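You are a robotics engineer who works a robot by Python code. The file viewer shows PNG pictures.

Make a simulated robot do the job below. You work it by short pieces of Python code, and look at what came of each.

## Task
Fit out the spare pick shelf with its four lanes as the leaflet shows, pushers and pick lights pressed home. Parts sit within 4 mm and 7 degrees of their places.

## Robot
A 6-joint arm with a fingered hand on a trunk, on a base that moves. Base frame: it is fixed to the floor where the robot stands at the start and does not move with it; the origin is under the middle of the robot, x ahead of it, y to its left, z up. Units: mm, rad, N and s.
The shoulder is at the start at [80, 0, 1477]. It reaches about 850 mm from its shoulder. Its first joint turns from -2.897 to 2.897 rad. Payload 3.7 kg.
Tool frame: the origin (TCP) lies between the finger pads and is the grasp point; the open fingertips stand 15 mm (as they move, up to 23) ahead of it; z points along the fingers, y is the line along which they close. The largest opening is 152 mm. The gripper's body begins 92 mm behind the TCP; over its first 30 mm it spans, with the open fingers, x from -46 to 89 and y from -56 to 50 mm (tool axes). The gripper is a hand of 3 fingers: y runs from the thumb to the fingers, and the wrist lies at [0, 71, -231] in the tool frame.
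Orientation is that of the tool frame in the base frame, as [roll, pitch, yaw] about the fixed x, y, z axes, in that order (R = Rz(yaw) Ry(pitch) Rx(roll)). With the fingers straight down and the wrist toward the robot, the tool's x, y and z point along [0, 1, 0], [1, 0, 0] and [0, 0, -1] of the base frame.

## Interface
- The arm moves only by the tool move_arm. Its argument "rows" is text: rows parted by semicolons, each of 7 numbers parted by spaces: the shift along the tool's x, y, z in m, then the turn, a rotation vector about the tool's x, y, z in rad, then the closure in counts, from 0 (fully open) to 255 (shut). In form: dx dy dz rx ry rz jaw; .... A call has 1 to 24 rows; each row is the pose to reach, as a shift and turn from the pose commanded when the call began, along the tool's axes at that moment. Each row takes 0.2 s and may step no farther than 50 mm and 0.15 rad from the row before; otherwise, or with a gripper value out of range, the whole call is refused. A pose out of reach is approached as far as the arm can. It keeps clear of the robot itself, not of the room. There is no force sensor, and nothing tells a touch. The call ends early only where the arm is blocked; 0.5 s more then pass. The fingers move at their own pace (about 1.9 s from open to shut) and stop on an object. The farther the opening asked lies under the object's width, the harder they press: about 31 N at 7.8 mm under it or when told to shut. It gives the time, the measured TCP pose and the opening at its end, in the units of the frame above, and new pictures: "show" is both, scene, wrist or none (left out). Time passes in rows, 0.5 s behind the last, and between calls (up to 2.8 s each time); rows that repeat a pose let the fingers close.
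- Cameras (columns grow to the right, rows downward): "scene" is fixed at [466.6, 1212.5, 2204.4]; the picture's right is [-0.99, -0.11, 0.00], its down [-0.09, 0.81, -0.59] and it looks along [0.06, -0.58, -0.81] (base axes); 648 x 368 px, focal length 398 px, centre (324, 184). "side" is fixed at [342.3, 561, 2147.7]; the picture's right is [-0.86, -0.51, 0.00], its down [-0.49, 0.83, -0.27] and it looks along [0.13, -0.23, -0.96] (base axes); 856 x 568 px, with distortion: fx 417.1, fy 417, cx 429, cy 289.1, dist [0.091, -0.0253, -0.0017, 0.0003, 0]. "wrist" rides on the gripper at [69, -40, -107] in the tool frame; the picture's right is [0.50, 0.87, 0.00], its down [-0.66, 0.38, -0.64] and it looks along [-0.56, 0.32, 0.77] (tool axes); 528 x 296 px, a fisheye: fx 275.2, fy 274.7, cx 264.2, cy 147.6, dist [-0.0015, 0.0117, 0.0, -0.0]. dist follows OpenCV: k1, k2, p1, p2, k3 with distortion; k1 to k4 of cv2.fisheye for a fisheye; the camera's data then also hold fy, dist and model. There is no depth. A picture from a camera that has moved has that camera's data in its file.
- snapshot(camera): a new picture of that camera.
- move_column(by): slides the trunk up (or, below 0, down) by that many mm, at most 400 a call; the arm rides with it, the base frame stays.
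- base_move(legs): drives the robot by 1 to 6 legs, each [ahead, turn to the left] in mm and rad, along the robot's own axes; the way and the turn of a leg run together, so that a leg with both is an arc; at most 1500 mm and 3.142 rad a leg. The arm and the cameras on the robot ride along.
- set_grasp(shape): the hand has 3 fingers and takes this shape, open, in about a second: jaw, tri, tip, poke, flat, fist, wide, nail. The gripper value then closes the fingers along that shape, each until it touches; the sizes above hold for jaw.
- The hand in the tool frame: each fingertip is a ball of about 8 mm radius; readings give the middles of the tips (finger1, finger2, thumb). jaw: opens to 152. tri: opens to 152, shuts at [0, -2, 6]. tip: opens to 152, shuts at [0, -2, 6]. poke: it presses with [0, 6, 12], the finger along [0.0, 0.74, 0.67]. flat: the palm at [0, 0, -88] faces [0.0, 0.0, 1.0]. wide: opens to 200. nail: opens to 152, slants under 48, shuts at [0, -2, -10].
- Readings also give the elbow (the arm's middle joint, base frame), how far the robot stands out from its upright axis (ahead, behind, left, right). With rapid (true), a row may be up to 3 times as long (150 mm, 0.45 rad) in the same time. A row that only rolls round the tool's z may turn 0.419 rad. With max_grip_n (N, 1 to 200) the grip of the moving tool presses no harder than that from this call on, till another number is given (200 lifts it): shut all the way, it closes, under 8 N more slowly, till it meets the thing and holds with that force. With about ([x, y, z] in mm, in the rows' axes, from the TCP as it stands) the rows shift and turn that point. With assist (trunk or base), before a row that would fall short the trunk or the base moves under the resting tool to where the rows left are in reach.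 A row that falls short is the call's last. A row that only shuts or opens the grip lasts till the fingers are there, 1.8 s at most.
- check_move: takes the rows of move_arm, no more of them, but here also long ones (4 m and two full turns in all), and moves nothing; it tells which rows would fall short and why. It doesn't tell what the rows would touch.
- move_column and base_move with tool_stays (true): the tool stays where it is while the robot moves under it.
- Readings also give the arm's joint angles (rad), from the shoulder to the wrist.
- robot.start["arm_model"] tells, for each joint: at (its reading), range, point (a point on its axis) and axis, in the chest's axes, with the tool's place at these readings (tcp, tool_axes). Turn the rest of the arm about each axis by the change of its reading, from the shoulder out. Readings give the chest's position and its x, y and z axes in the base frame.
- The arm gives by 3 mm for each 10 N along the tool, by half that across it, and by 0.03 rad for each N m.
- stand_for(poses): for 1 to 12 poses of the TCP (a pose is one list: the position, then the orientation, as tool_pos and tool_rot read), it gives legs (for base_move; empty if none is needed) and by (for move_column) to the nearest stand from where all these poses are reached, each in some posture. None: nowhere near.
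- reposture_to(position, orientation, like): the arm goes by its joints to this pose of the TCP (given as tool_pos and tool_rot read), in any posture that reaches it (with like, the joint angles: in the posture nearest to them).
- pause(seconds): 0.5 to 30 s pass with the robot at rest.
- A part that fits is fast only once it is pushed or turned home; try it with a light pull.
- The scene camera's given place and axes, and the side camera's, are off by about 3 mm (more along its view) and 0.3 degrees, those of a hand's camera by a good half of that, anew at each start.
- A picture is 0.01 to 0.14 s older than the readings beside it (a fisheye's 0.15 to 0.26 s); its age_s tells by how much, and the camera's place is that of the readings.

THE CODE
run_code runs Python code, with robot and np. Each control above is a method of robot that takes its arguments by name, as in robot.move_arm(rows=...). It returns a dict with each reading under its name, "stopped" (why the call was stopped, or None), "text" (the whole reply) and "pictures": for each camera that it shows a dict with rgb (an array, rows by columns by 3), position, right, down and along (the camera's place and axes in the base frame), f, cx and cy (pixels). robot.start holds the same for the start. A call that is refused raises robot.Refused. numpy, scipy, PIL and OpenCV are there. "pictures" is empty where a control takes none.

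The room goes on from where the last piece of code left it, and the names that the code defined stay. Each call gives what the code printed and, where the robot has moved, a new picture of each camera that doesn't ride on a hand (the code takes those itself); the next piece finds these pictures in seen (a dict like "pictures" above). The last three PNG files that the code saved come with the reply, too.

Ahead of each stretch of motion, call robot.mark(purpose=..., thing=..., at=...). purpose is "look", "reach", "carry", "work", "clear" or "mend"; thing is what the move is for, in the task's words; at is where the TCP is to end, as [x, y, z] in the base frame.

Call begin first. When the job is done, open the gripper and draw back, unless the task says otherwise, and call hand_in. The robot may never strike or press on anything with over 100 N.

Request:
begin()

```text
The code runs in /workdir/runs/start0.
t: 0.0
tool_pos: [172.0, 473.6, 1044.9]
tool_rot: [3.141, -0.001, 1.571]
opening: 151.9
shape: jaw
fingertips: [[73.8, 41.6, 5.5], [-73.3, 41.5, 5.4], [0.4, -83.8, 5.2]]
joint angles: [-1.239, 0.677, 0.0, 1.192, 0.737, -2.011, 1.515]
elbow: [158.4, 227.8, 1232.2]
trunk travel left (down, up): [-837.0, 3.0]
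robot x, y, heading: [0.8, -0.8, -0.001]
stands out: [298.0, 268.0, 570.0, 304.0]
chest position: [-0.2, 0.8, 1476.0]
chest axes: [[1.0, 0.0, 0.0], [0.0, 1.0, -0.0002], [0.0, 0.0002, 1.0]]
at 0 s; pictures: scene, side
```

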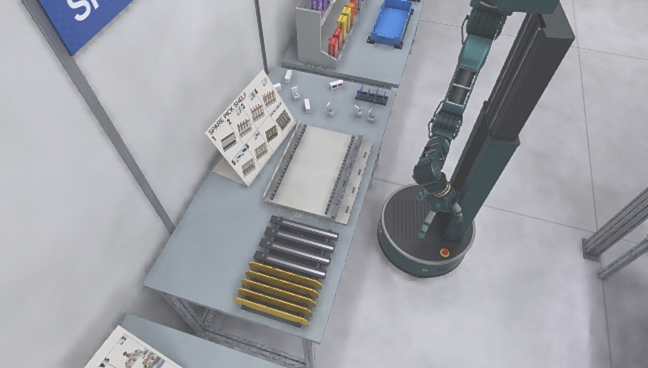

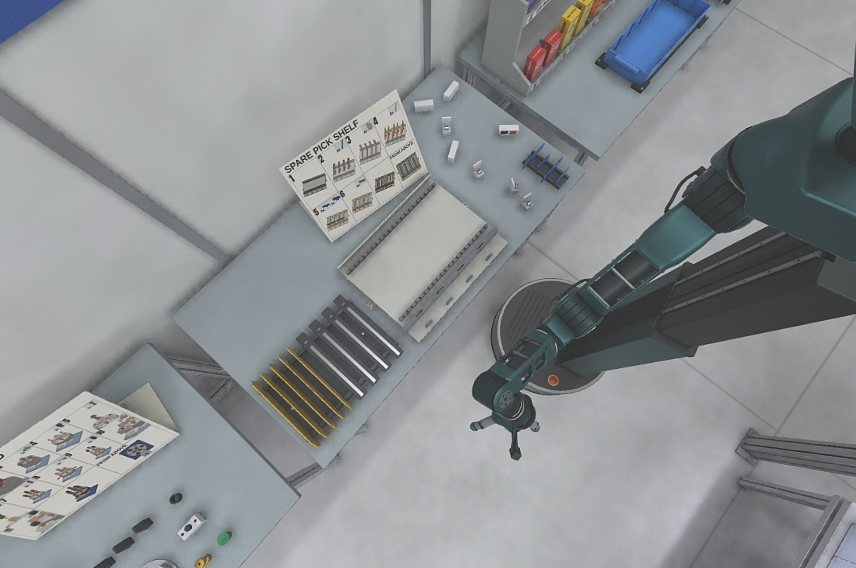

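```python
import cv2, json
from PIL import Image
print({k:v for k,v in robot.start.items() if k not in('pictures','text')})
for k,p in robot.start['pictures'].items():
    print(k,{a:(b if a!='rgb' else b.shape) for a,b in p.items()})
def crop(img,x0,y0,x1,y1,s,name):
    im=Image.fromarray(img[y0:y1,x0:x1]).resize((int((x1-x0)*s),int((y1-y0)*s)),Image.LANCZOS); im.save(name)
S=robot.start['pictures']['side']['rgb']
crop(S,270,75,440,250,6,'a.png')
crop(S,400,65,590,225,6,'b.png')
crop(S,235,165,520,460,4,'c.png')
```

```text
{'stopped': None, 't': 0.0, 'tool_pos': [172.0, 473.6, 1044.9], 'tool_rot': [3.141, -0.001, 1.571], 'opening': 151.9, 'shape': 'jaw', 'fingertips': [[73.8, 41.6, 5.5], [-73.3, 41.5, 5.4], [0.4, -83.8, 5.2]], 'joint angles': [-1.239, 0.677, 0.0, 1.192, 0.737, -2.011, 1.515], 'elbow': [158.4, 227.8, 1232.2], 'trunk travel left (down, up)': [-837.0, 3.0], 'robot x, y, heading': [0.8, -0.8, -0.001], 'stands out': [298.0, 268.0, 570.0, 304.0], 'chest position': [-0.2, 0.8, 1476.0], 'chest axes': [[1.0, 0.0, 0.0], [0.0, 1.0, -0.0002], [0.0, 0.0002, 1.0]], 'arm_model': {'at': [-1.23866, 0.67666, 0.0, 1.19206, 0.73618, -2.0101, 1.51547], 'range': [[-2.86234, 2.86234], [-1.15192, 2.16421], [0.0, 0.0], [0.03491, 2.56563], [-2.86234, 2.86234], [-2.00713, 0.95993], [-3.00197, 3.00197]], 'point': [[80.0, -0.3, 98.3], [80.0, -0.2, 0.1], [100.9, 60.4, -79.8], [158.6, 227.7, -244.0], [188.1, 313.1, -253.0], [243.5, 473.9, -200.7], [198.5, 473.9, -254.3]], 'axis': [[0.0, 0.0002, -1.0], [0.9454, -0.326, -0.0001], [0.0, 0.0, 0.0], [0.9454, -0.326, -0.0001], [0.3117, 0.9037, 0.2937], [0.7648, -0.0552, -0.6419], [-0.6428, 0.0001, -0.766]], 'slides': [False, False, False, False, False, False, False], 'tcp': [172.8, 473.9, -431.3], 'tool_axes': [[0.0, 1.0, 0.0001], [1.0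, 0.0, -0.0001], [-0.0001, 0.0001, -1.0]]}}
scene {'position': array([ 466.6, 1212.5, 2204.4]), 'right': array([-0.9943, -0.1067,  0.    ]), 'down': array([-0.0865,  0.806 , -0.5856]), 'along': array([ 0.0625, -0.5822, -0.8106]), 'f': 398.5, 'cx': 324.0, 'cy': 184.0, 'age_s': 0.086, 'rgb': (368, 648, 3)}
wrist {'position': array([ 133.2,  545.5, 1152.6]), 'right': array([ 0.8666,  0.499 , -0.    ]), 'down': array([ 0.3817, -0.6627,  0.6443]), 'along': array([ 0.3215, -0.5584, -0.7648]), 'f': 275.2, 'cx': 264.2, 'cy': 147.6, 'fy': 274.7, 'dist': array([-0.0015,  0.0117,  0.    , -0.    ]), 'model': 'fisheye', 'age_s': 0.213, 'rgb': (296, 528, 3)}
side {'position': array([ 342.3,  561. , 2147.7]), 'right': array([-0.8619, -0.5071,  0.    ]), 'down': array([-0.4888,  0.8309, -0.266 ]), 'along': array([ 0.1349, -0.2292, -0.964 ]), 'f': 417.1, 'cx': 429.0, 'cy': 289.1, 'fy': 417.0, 'dist': array([ 0.091 , -0.0253, -0.0017,  0.0003,  0.    ]), 'model': 'radial', 'age_s': 0.069, 'rgb': (568, 856, 3)}
at 0 s; pictures: a.png, b.png, c.png
```

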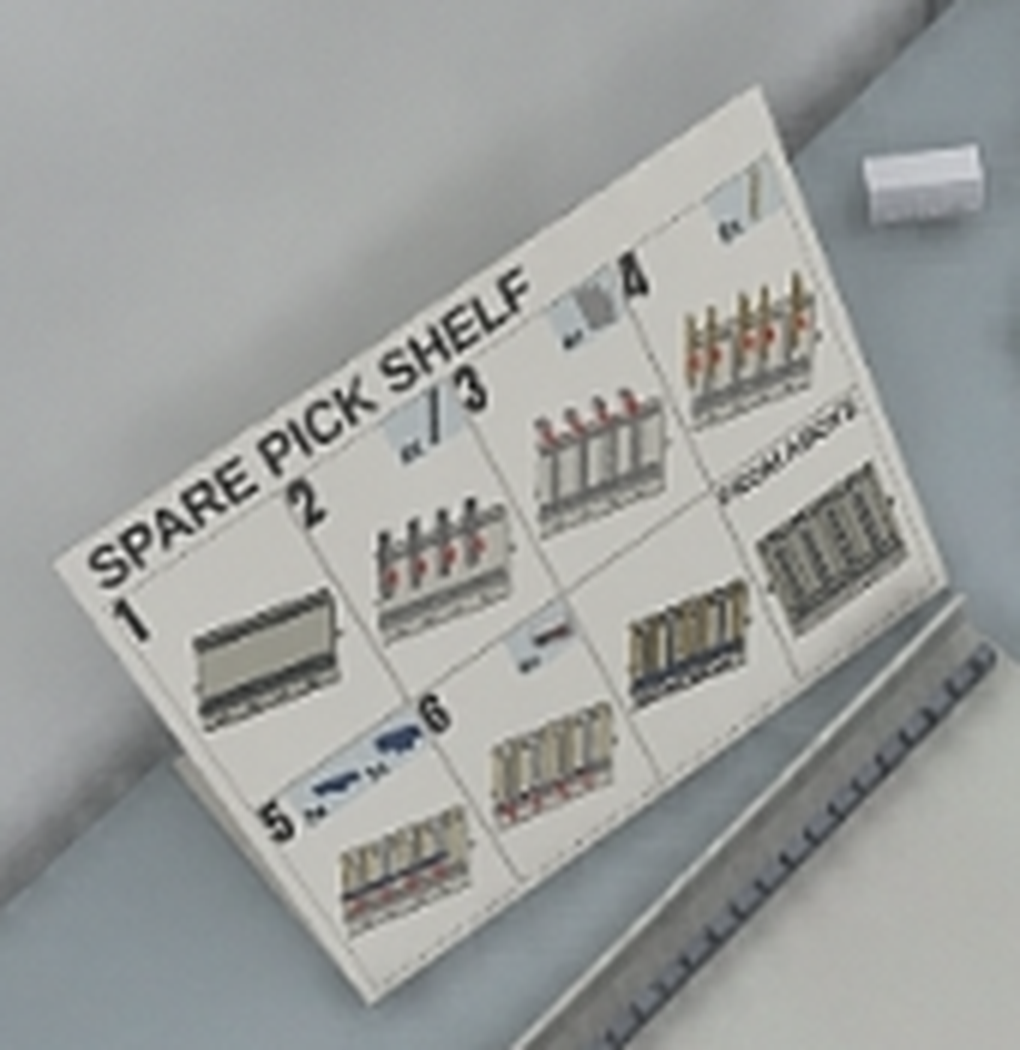

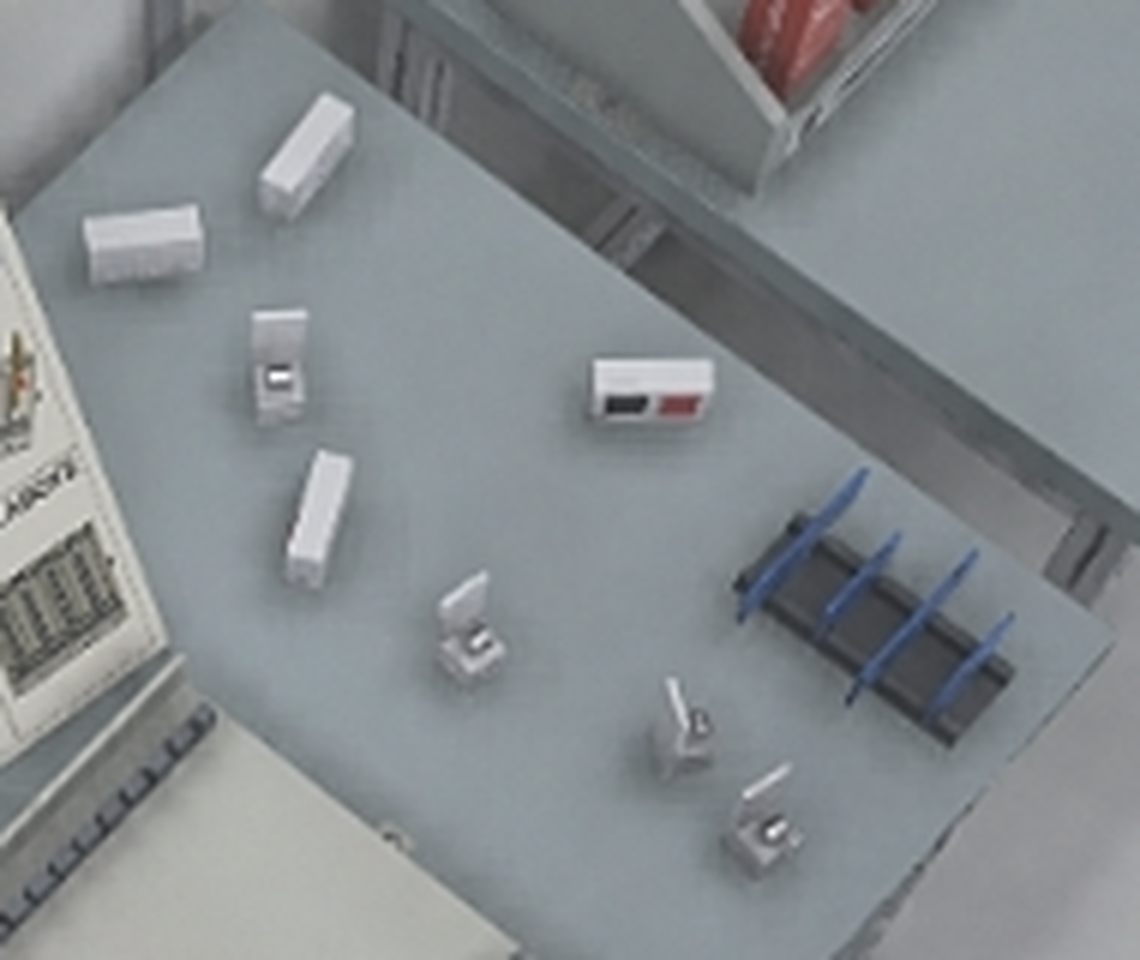

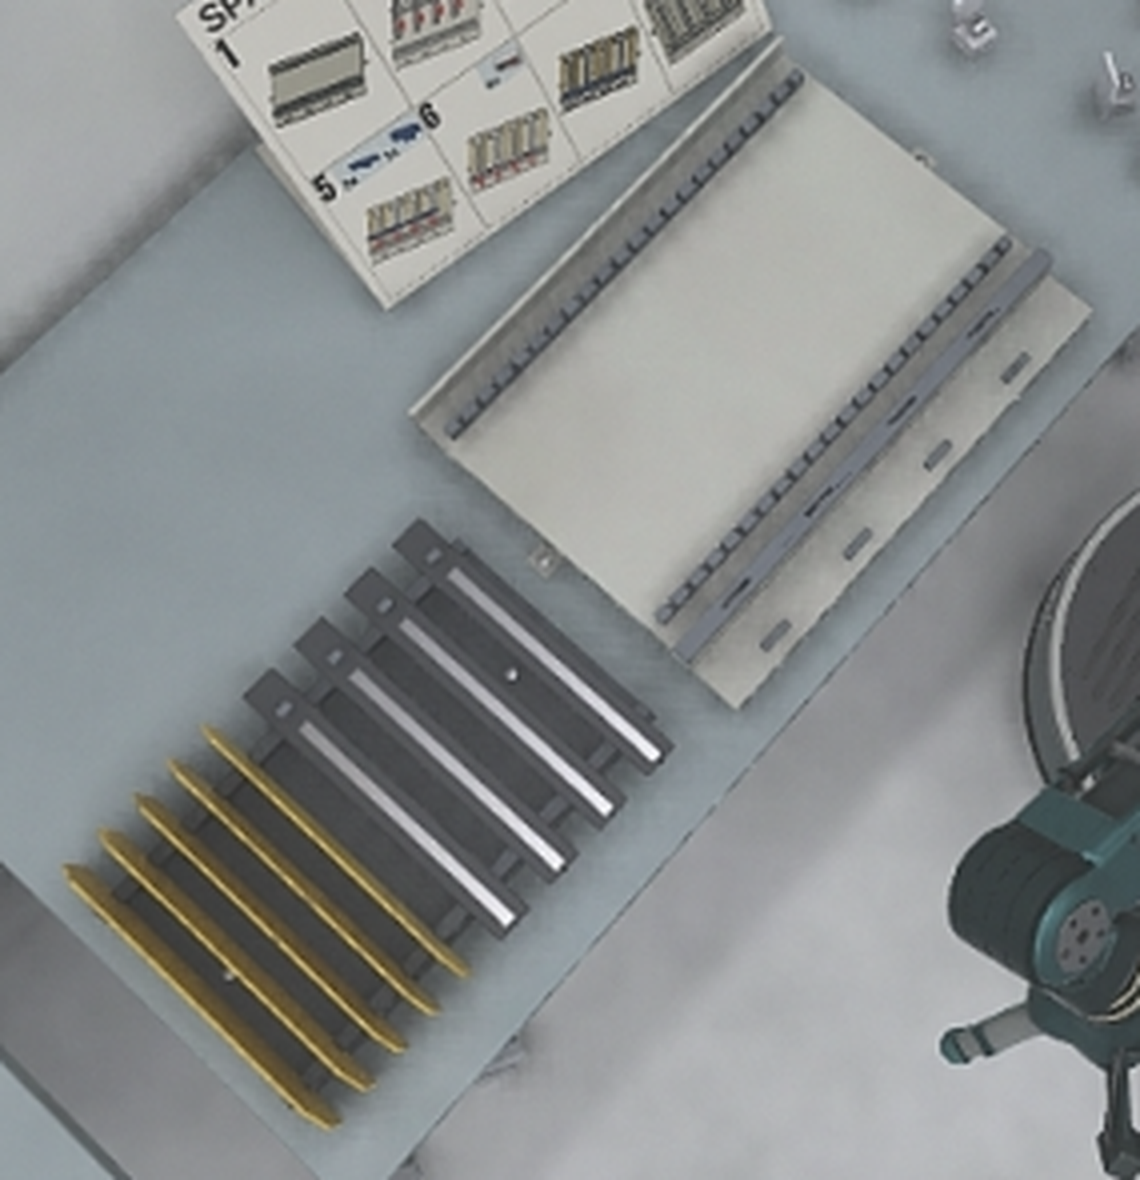

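```python
from scipy.spatial.transform import Rotation as Rot
def snap(cam,n=1):
    acc=None
    for i in range(n):
        r=robot.snapshot(camera=cam); p=r['pictures'][cam]
        acc=p['rgb'].astype(float) if acc is None else acc+p['rgb']
    p=dict(p); p['f32']=acc/n; p['rgb']=np.clip(acc/n+.5,0,255).astype(np.uint8); return p
def Kd(p):
    K=np.array([[p['f'],0,p['cx']],[0,p.get('fy',p['f']),p['cy']],[0,0,1.]])
    return K,np.array(p.get('dist',np.zeros(5)),float)
def Rc(p):
    R=np.array([p['right'],p['down'],p['along']],float); u,s,vt=np.linalg.svd(R); return u@vt
def proj(p,P):
    P=np.atleast_2d(np.array(P,float)); C=(P-p['position'])@Rc(p).T; K,d=Kd(p)
    if p.get('model')=='fisheye':
        r=np.hypot(C[:,0],C[:,1])+1e-12; th=np.arctan2(r,C[:,2])
        td=th*(1+d[0]*th**2+d[1]*th**4+d[2]*th**6+d[3]*th**8)
        return np.c_[K[0,0]*td*C[:,0]/r+K[0,2],K[1,1]*td*C[:,1]/r+K[1,2]]
    x=C[:,0]/C[:,2]; y=C[:,1]/C[:,2]; r2=x*x+y*y; g=1+d[0]*r2+d[1]*r2**2+d[4]*r2**3
    xd=x*g+2*d[2]*x*y+d[3]*(r2+2*x*x); yd=y*g+d[2]*(r2+2*y*y)+2*d[3]*x*y
    return np.c_[K[0,0]*xd+K[0,2],K[1,1]*yd+K[1,2]]
def ray(p,uv):
    uv=np.atleast_2d(np.array(uv,float)); K,d=Kd(p)
    if p.get('model')=='fisheye':
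        x=(uv[:,0]-K[0,2])/K[0,0]; y=(uv[:,1]-K[1,2])/K[1,1]; td=np.hypot(x,y)+1e-12; th=td.copy()
        for i in range(20): th=td/(1+d[0]*th**2+d[1]*th**4+d[2]*th**6+d[3]*th**8)
        C=np.c_[np.sin(th)*x/td,np.sin(th)*y/td,np.cos(th)]
    else:
        q=cv2.undistortPoints(uv.reshape(-1,1,2),K,d).reshape(-1,2); C=np.c_[q,np.ones(len(q))]; C/=np.linalg.norm(C,axis=1)[:,None]
    return C@Rc(p)
def onz(p,uv,z):
    D=ray(p,uv); t=(z-p['position'][2])/D[:,2]; return p['position']+D*t[:,None]
def tri(obs):
    A=np.zeros((3,3)); b=np.zeros(3)
    for p,uv in obs:
        d=ray(p,uv)[0]; M=np.eye(3)-np.outer(d,d); A+=M; b+=M@p['position']
    X=np.linalg.solve(A,b); return X,[np.round(proj(p,X)[0]-uv,1) for p,uv in obs]
side0=snap('side',12); scene0=snap('scene',12)
crop(side0['rgb'],270,75,440,250,6,'a.png')
crop(scene0['rgb'],195,55,405,235,5,'b.png')
crop(scene0['rgb'],135,190,365,360,5,'c.png')
```

```text
at 0 s; pictures: a.png, b.png, c.png
```

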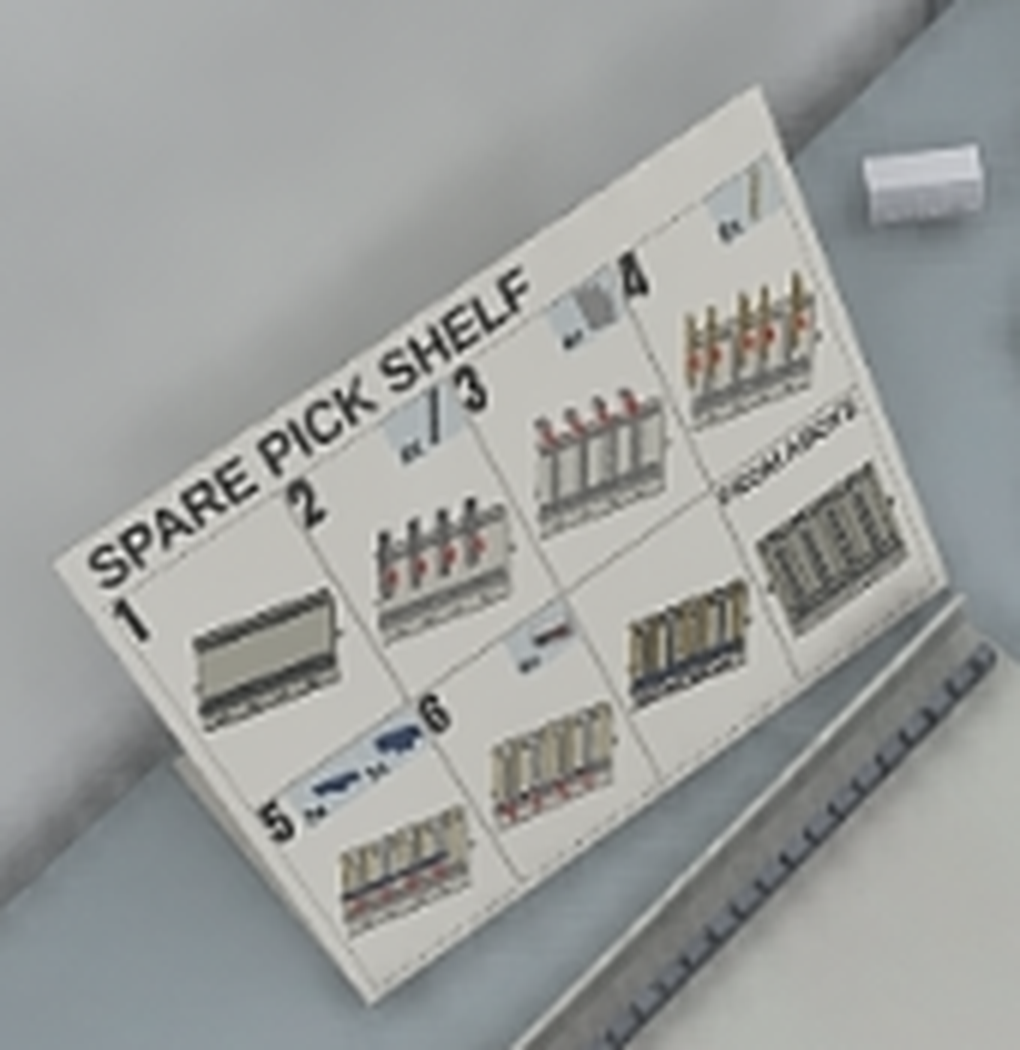

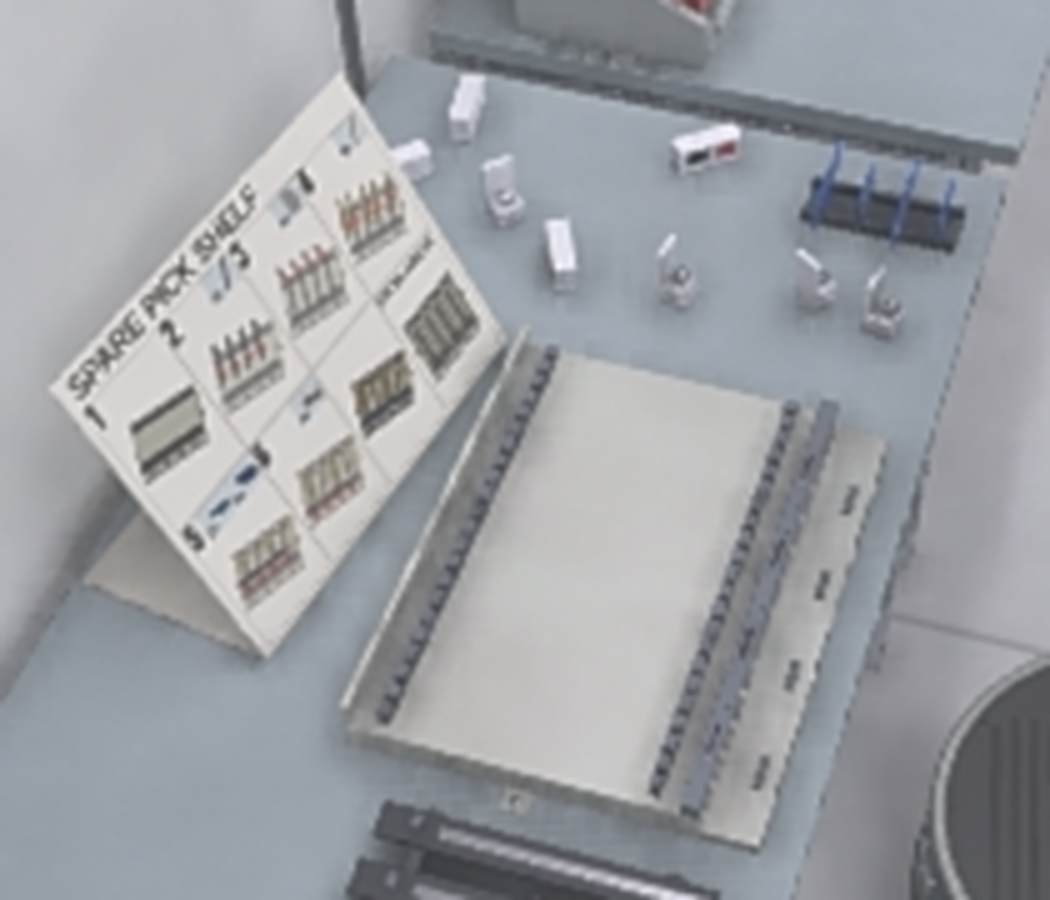

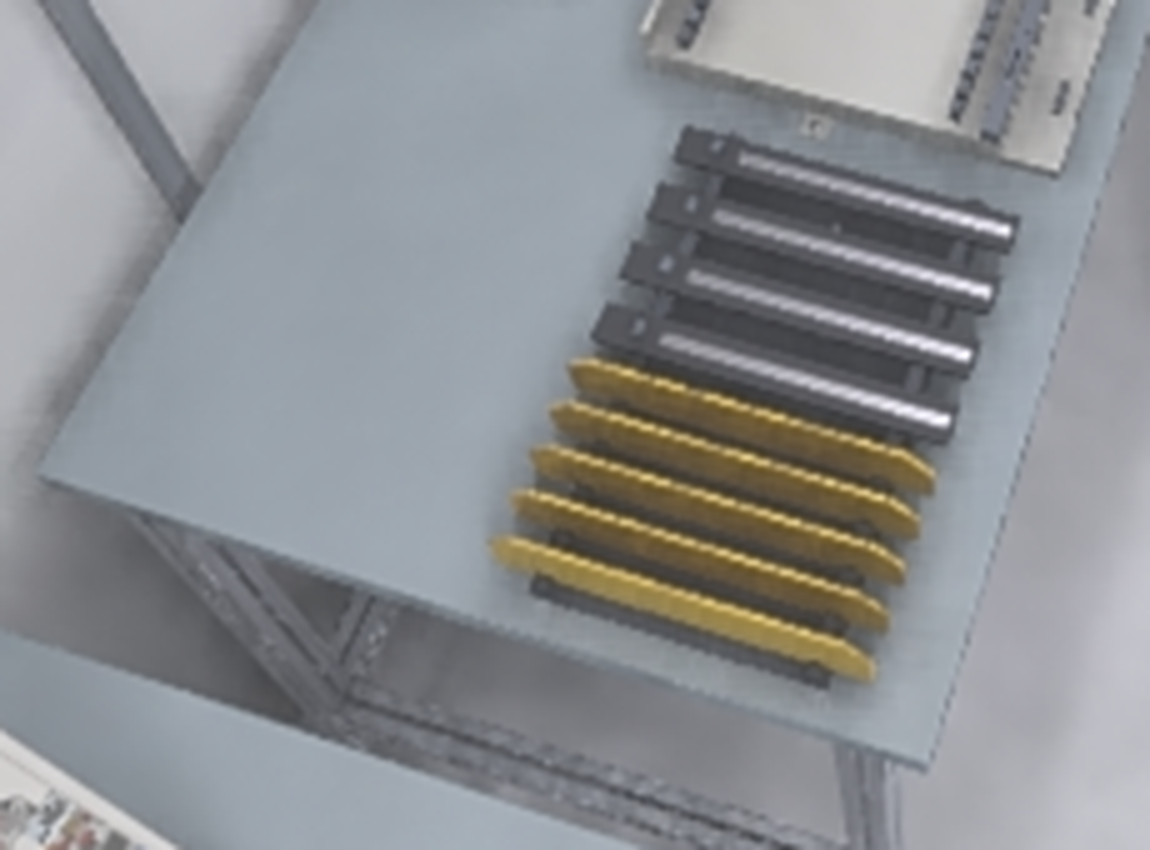

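```python
def c2(x0,y0,s): return lambda X,Y:(x0+(X+.5)/s-.5,y0+(Y+.5)/s-.5)
sa=c2(270,75,6); sb=c2(400,65,6); sc=c2(235,165,4); eb=c2(195,55,5); ec=c2(135,190,5)
pts={'shelfFL':(sc(738,710),eb(759,847)),'shelfFR':(sc(1092,310),eb(887,440)),'backtopL':(sc(411,412),eb(344,708)),'backtopR':(sc(778,36),eb(527,329)),
'boltL':(sc(543,561),eb(515,799)),'leafTL':(sa(54,565),eb(50,388)),'leafTR':(sa(757,85),eb(341,72)),'leafBL':(sa(371,1003),eb(263,657)),'leafBR':(sa(946,583),eb(505,343)),
'benchFR':(sb(1115,640),eb(1003,180)),'benchBR':(sb(245,0),eb(393,55)),
'sock1':(sc(776,636),eb(760,773)),'sock4':(sc(1015,368),eb(851,500)),
'trk1hole':(sc(433,556),ec(716,146)),'trk4hole':(sc(284,709),ec(640,327)),'trk1end':(sc(657,756),ec(1008,232)),'trk4end':(sc(509,920),ec(948,421)),
'lightred':(sb(680,405),eb(724,150))}
for k,(a,b) in pts.items():
    X,e=tri([(side0,a),(scene0,b)]); print(k,X.round(1),e)
def ortho(p,x0,x1,y0,y1,z,s,name=None,grid=50,key='rgb'):
    # picture: up = +x, left = +y
    xs=x1-(np.arange(int((x1-x0)*s))+.5)/s; ys=y1-(np.arange(int((y1-y0)*s))+.5)/s
    Y,X=np.meshgrid(ys,xs); uv=proj(p,np.c_[X.ravel(),Y.ravel(),np.full(X.size,z)]).astype(np.float32)
    im=cv2.remap(p[key],uv[:,0].reshape(X.shape),uv[:,1].reshape(X.shape),cv2.INTER_CUBIC)
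    if grid:
        for x in np.arange(np.ceil(x0/grid)*grid,x1,grid):
            r=int((x1-x)*s); cv2.line(im,(0,r),(12,r),(255,0,0),1); cv2.putText(im,str(int(x)),(14,r+4),0,.4,(255,0,0),1)
        for y in np.arange(np.ceil(y0/grid)*grid,y1,grid):
            c=int((y1-y)*s); cv2.line(im,(c,0),(c,12),(255,0,0),1); cv2.putText(im,str(int(y)),(c-12,24),0,.4,(255,0,0),1)
    if name: Image.fromarray(im).save(name)
    return im
```

```text
shelfFL [464.  414.5 837.1] [array([0.2, 0.1]), array([-0.2, -0.1])]
shelfFR [380.1 -22.8 840.4] [array([0.3, 0.3]), array([-0.3, -0.1])]
backtopL [805.3 346.9 880.6] [array([0.3, 0.3]), array([-0.3, -0.2])]
backtopR [720.6 -87.  883.3] [array([0.6, 0.8]), array([-0.6, -0.3])]
boltL [661.7 390.5 835.9] [array([0.1, 0.1]), array([-0.1, -0. ])]
leafTL [1027.5  223.7 1095.5] [array([-0.1, -0.1]), array([0., 0.])]
leafTR [ 881.3 -163.7 1099.2] [array([0.2, 0.3]), array([-0.2, -0.1])]
leafBL [893.7 271.7 831.1] [array([-0.2, -0.2]), array([0.2, 0.1])]
leafBR [ 747.7 -118.2  829.7] [array([0.3, 0.4]), array([-0.3, -0.2])]
benchFR [ 274.1 -386.4  841.8] [array([-0.1, -0.1]), array([0.1, 0. ])]
benchBR [ 924.6 -510.9  846.3] [array([-0.1, -0.1]), array([0.1, 0.1])]
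sock1 [468.  349.3 842.9] [array([0.1, 0.1]), array([-0.1, -0. ])]
sock4 [410.1  56.9 846.3] [array([0.4, 0.4]), array([-0.4, -0.1])]
trk1hole [732.1 434.2 861.8] [array([0.1, 0.1]), array([-0.1, -0. ])]
trk4hole [761.9 592.2 861. ] [array([0.3, 0.3]), array([-0.3, -0.1])]
trk1end [498.9 477.9 848.1] [array([0.1, 0.1]), array([-0.1, -0. ])]
trk4end [529.  637.6 852.8] [array([0.4, 0.3]), array([-0.4, -0.1])]
lightred [ 560.2 -396.3  846.8] [array([0.1, 0.1]), array([-0.1, -0. ])]
at 0 s; pictures: none, as the robot has not moved
```

```python
ortho(side0,250,1100,-560,950,840,1.0,'a.png')
ortho(side0,350,900,-120,480,848,2.0,'b.png')
ortho(side0,400,900,400,900,855,2.2,'c.png')
```

```text
at 0 s; pictures: a.png, b.png, c.png
```

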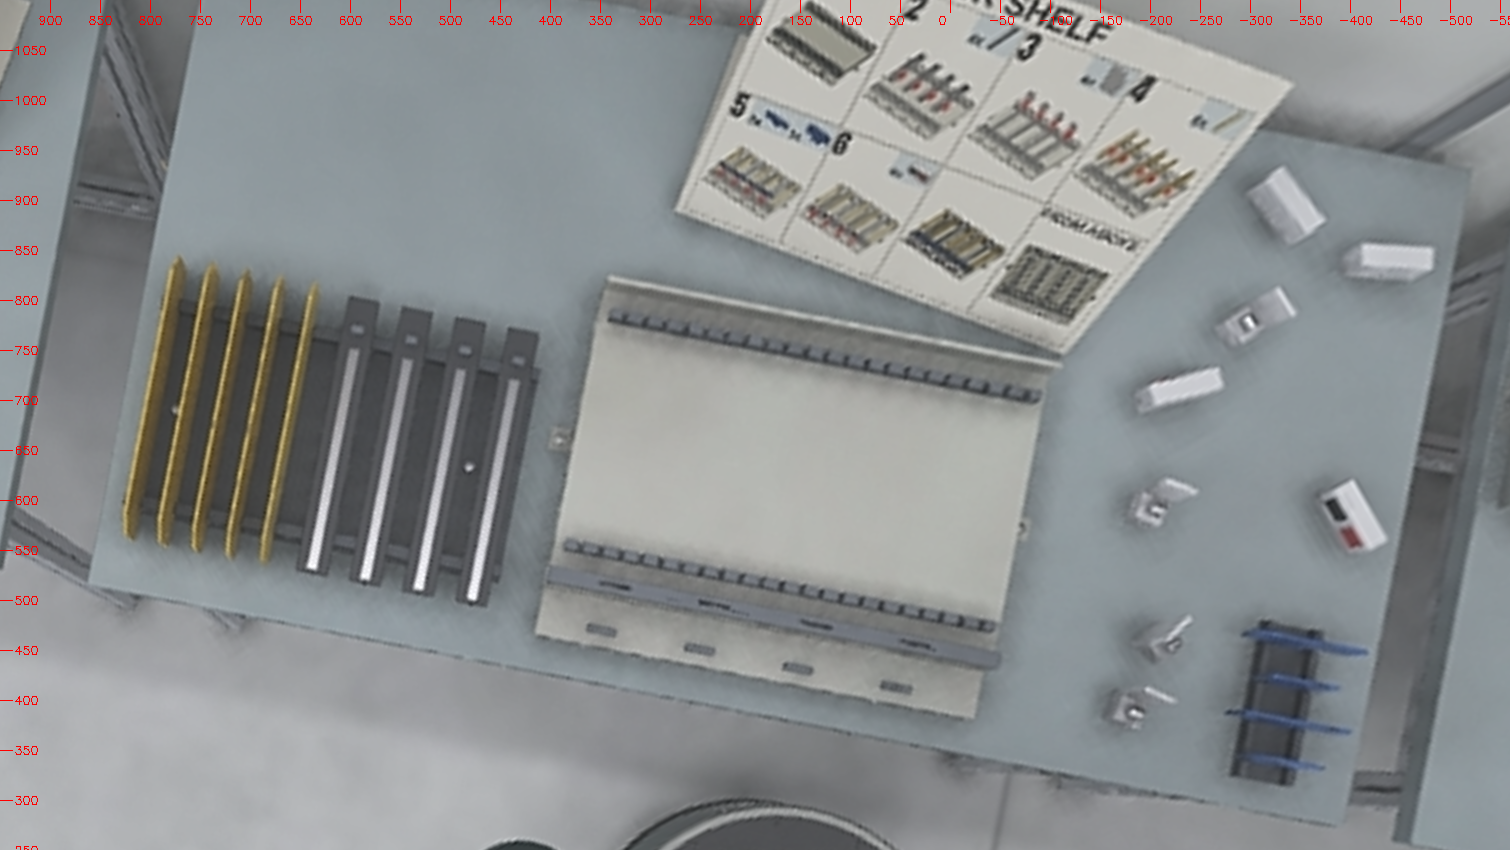

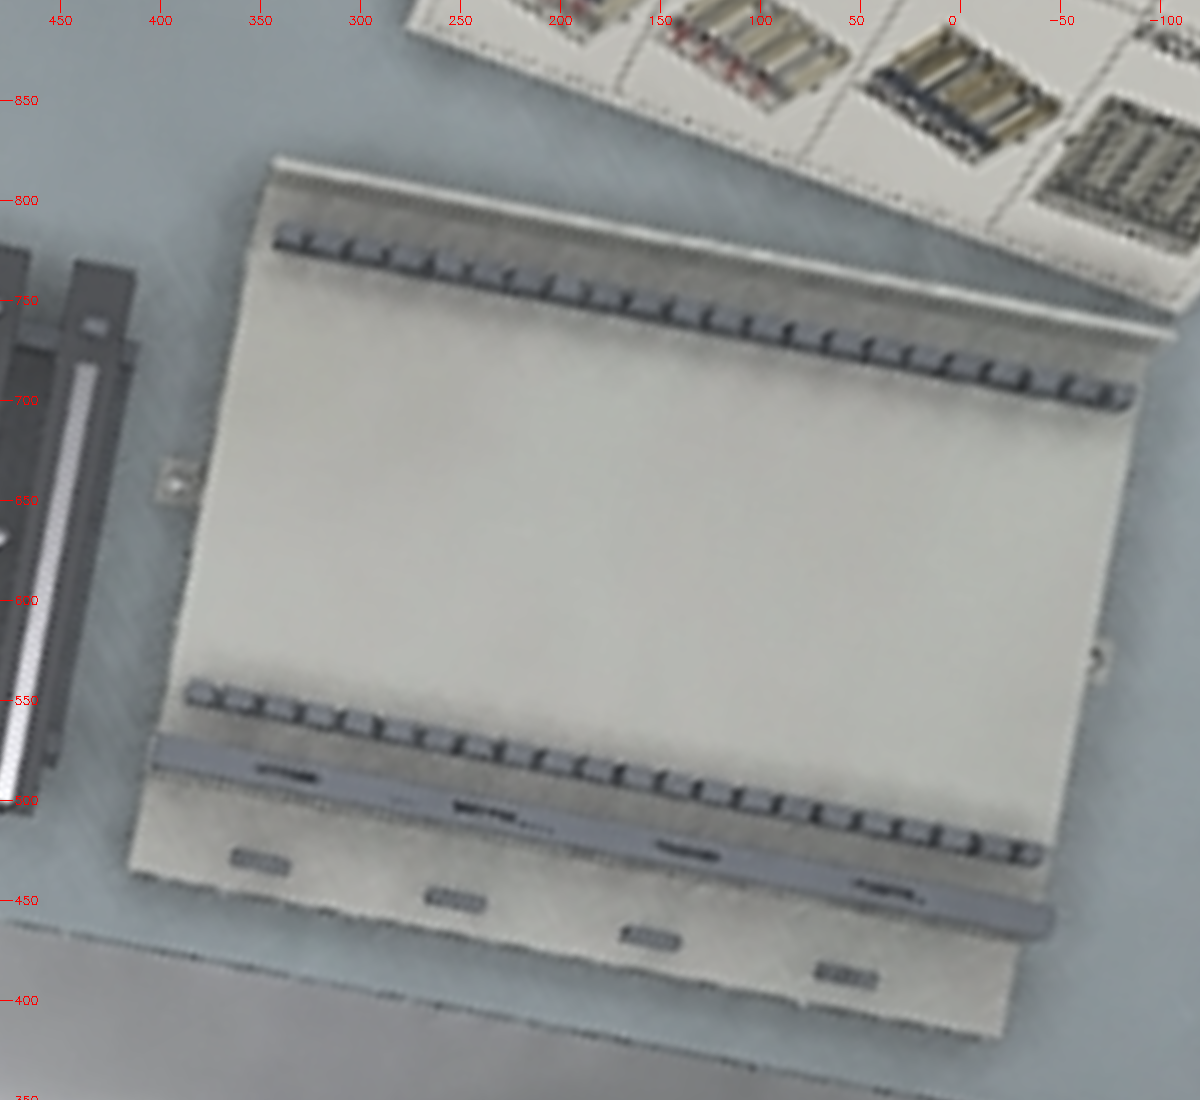

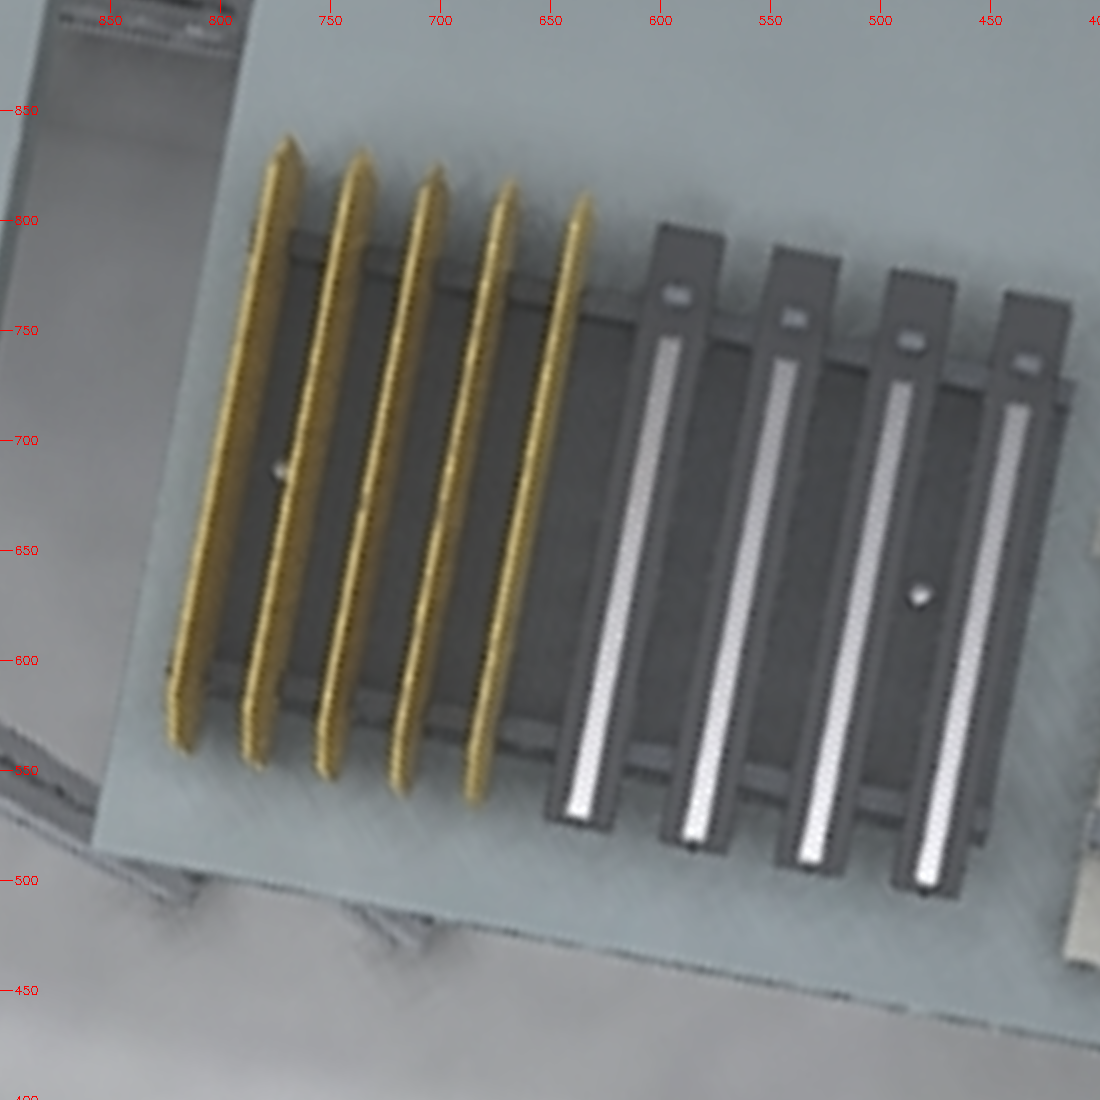

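```python
crop(scene0['rgb'],330,0,600,300,4,'a.png')
crop(side0['rgb'],440,60,856,480,2.6,'b.png')
w0=snap('wrist',4)
crop(w0['rgb'],0,0,528,296,2.4,'c.png')
```

```text
at 0 s; pictures: a.png, b.png, c.png
```

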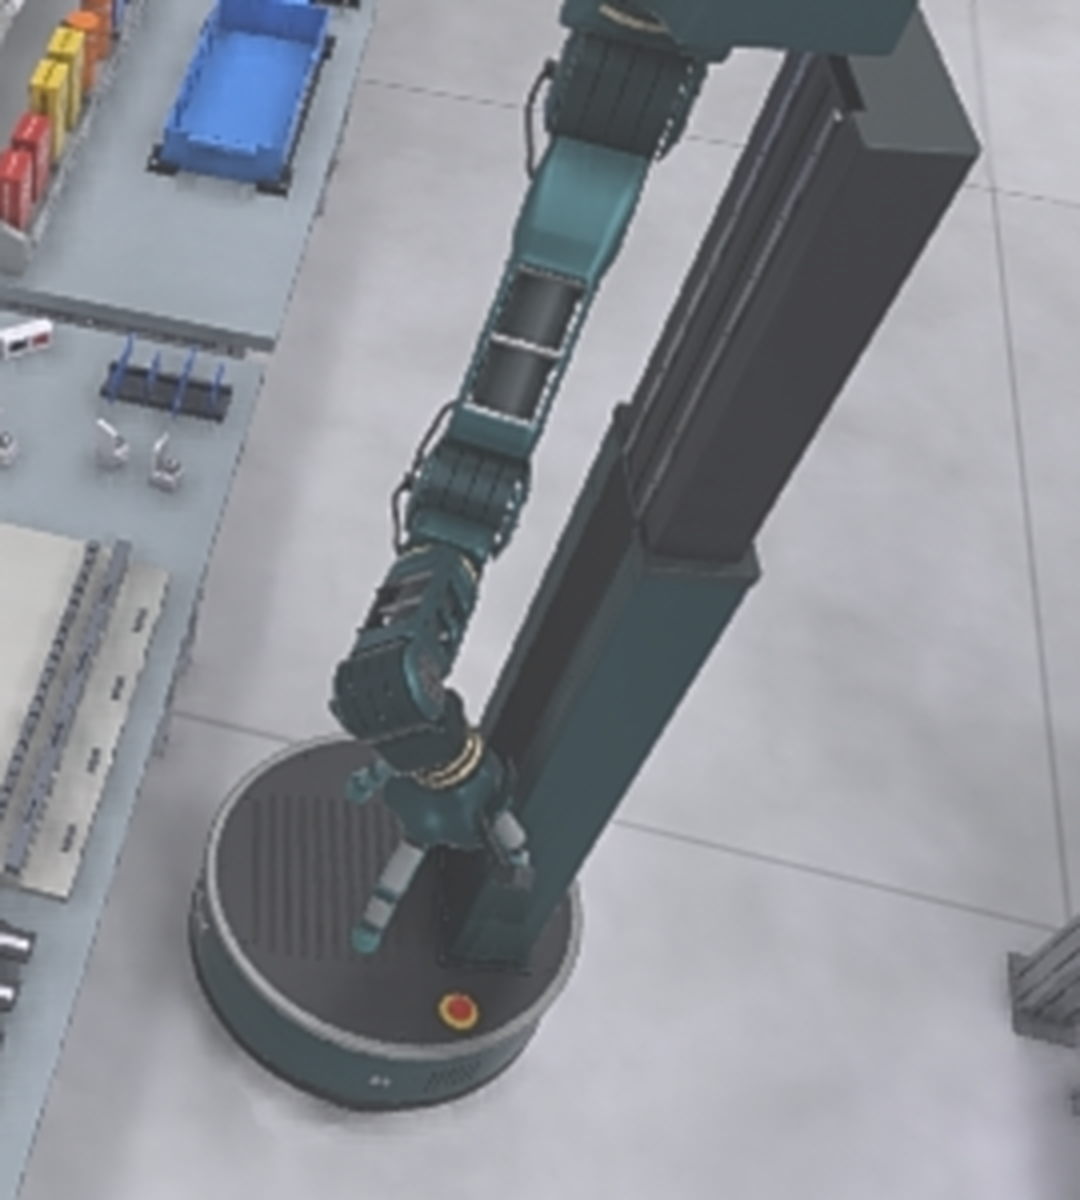

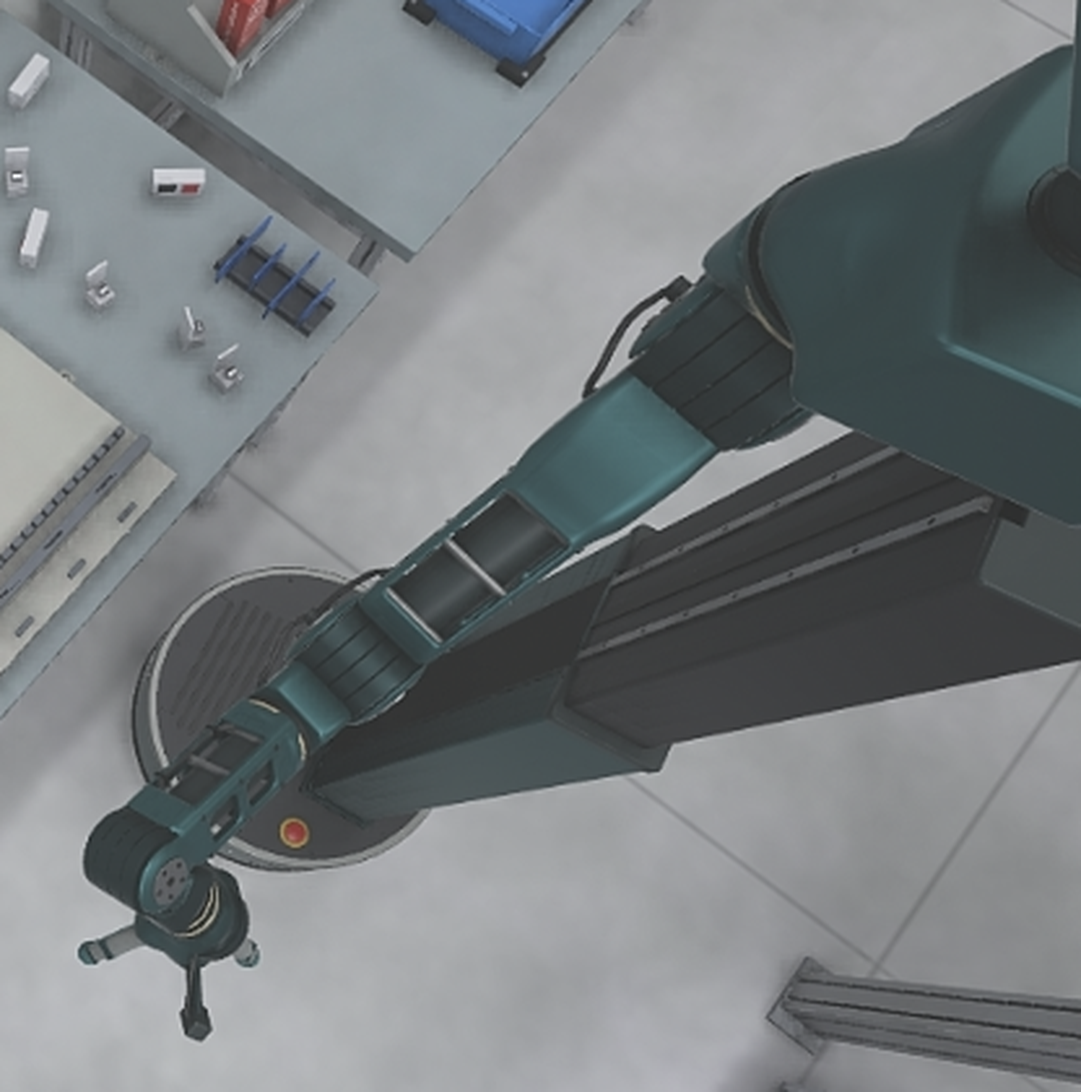

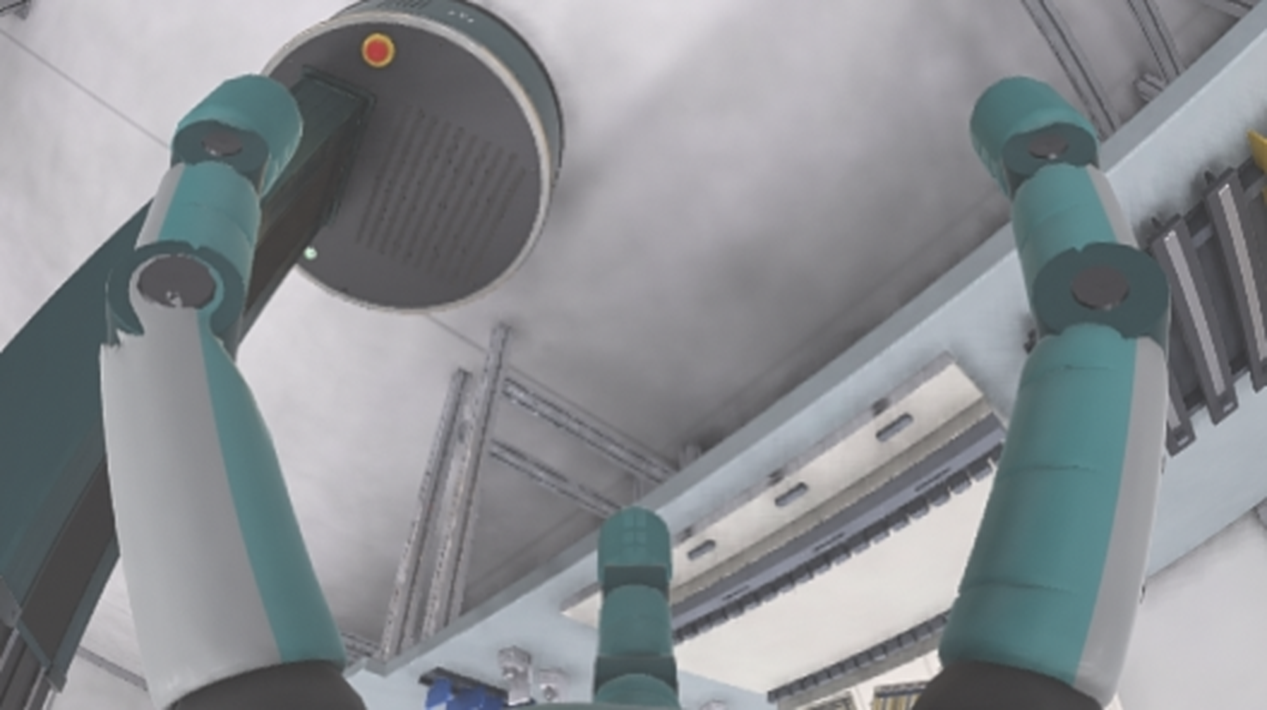

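```python
ea=c2(330,0,4); sb2=c2(440,60,2.6); wc=c2(0,0,2.4)
print('estop',tri([(scene0,ea(458,1010)),(side0,sb2(294,832)),(w0,wc(378,50))]))
print('col front-left foot',tri([(scene0,ea(441,965)),(side0,sb2(308,787)),(w0,wc(374,97))]))
print('col rear-left foot',tri([(scene0,ea(530,972)),(w0,wc(305,70))]))
print('col collar front-left',tri([(scene0,ea(640,568)),(side0,sb2(553,712))]))
print('col collar rear-left',tri([(scene0,ea(759,574)),(side0,sb2(658,771))]))
print('leg foot right', onz(w0,wc(500,325),0), onz(w0,wc(462,372),0))
print('base rim',onz(w0,[wc(545,150),wc(420,305),wc(380,12),wc(500,270)],200))
AM=robot.start['arm_model']
q0=np.array(AM['at']); PT=np.array(AM['point']); AX=np.array(AM['axis']); RNG=np.array(AM['range'])
T0=np.eye(4); T0[:3,:3]=Rot.from_matrix(np.array(AM['tool_axes']).T).as_matrix(); T0[:3,3]=AM['tcp']
ACT=[0,1,3,4,5,6]
def rodr(a,t):
    a=a/np.linalg.norm(a); K=np.array([[0,-a[2],a[1]],[a[2],0,-a[0]],[-a[1],a[0],0]]); return np.eye(3)+np.sin(t)*K+(1-np.cos(t))*K@K
def fk(q,full=False):
    T=np.eye(4); ax=[];pp=[]
    for i in ACT:
        ax.append(T[:3,:3]@AX[i]); pp.append(T[:3,:3]@PT[i]+T[:3,3])
        R=rodr(AX[i],q[i]-q0[i]); M=np.eye(4); M[:3,:3]=R; M[:3,3]=PT[i]-R@PT[i]; T=T@M
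    T=T@T0
    return (T,np.array(ax),np.array(pp)) if full else T
def ik(Tg,qi,it=60):
    q=np.array(qi,float)
    for k in range(it):
        T,ax,pp=fk(q,True)
        e=np.r_[(Tg[:3,3]-T[:3,3])/300,Rot.from_matrix(Tg[:3,:3]@T[:3,:3].T).as_rotvec()]
        if np.linalg.norm(e)<1e-5: break
        J=np.r_[np.cross(ax,T[:3,3]-pp).T/300,ax.T]
        dq=J.T@np.linalg.solve(J@J.T+1e-4*np.eye(6),e); m=np.abs(dq).max()
        if m>.4: dq*=.4/m
        q[ACT]+=dq
    return q,np.linalg.norm(e)
def margin(q): return min(min(q[i]-RNG[i,0],RNG[i,1]-q[i]) for i in ACT)
def chestT(x,y,h,z):
    T=np.eye(4); T[:3,:3]=Rot.from_euler('z',h).as_matrix(); T[:3,3]=[x,y,z]; return T
def mkT(p,R):
    T=np.eye(4); T[:3,:3]=R; T[:3,3]=p; return T
T,ax,pp=fk(np.zeros(7),True); print(T.round(2),ax.round(2),pp.round(1))
```

```text
estop (array([-76.39516038, 191.68520762, 250.32642321]), [array([0.4, 0.3]), array([0.7, 0.7]), array([1.3, 1.4])])
col front-left foot (array([-70.57366046,  99.37186283, 202.77570677]), [array([0.4, 0.4]), array([0. , 0.1]), array([0.4, 0.8])])
col rear-left foot (array([-176.66039811,  123.41902772,  255.39433727]), [array([ 0.4, -0.1]), array([0.6, 0. ])])
col collar front-left (array([ -64.93199979,  107.06891786, 1043.18140299]), [array([ 0.4, -0. ]), array([-0.6, -0.3])])
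col collar rear-left (array([-167.94378771,  116.90148842, 1057.64016765]), [array([-0.3,  0. ]), array([0.5, 0.2])])
leg foot right [[ 313.73446613 -370.20282432    0.        ]] [[ 286.62740556 -548.32903567    0.        ]]
base rim [[ 207.15262242  139.61165995  200.        ]
 [ 131.66822433 -242.78817116  200.        ]
 [-113.85369073  231.48670271  200.        ]
 [ 235.23260012  -99.50118358  200.        ]]
[[-0.0000e+00  7.7000e-01  6.4000e-01  1.7406e+02]
 [ 1.0000e+00  0.0000e+00  0.0000e+00 -1.1000e-01]
 [ 0.0000e+00  6.4000e-01 -7.7000e-01 -8.2493e+02]
 [ 0.0000e+00  0.0000e+00  0.0000e+00  1.0000e+00]] [[ 0.  0. -1.]
 [ 0. -1. -0.]
 [ 0. -1. -0.]
 [-0.  0. -1.]
 [ 0. -1. -0.]
 [ 0.  0. -1.]] [[ 8.000e+01 -3.000e-01  9.830e+01]
 [ 8.010e+01 -3.000e-01  1.000e-01]
 [ 1.151e+02 -2.000e-01 -3.412e+02]
 [ 8.000e+01 -2.000e-01 -4.249e+02]
 [ 8.000e+01 -1.000e-01 -6.028e+02]
 [ 8.000e+01 -1.000e-01 -6.728e+02]]
at 0 s; pictures: none, as the robot has not moved
```

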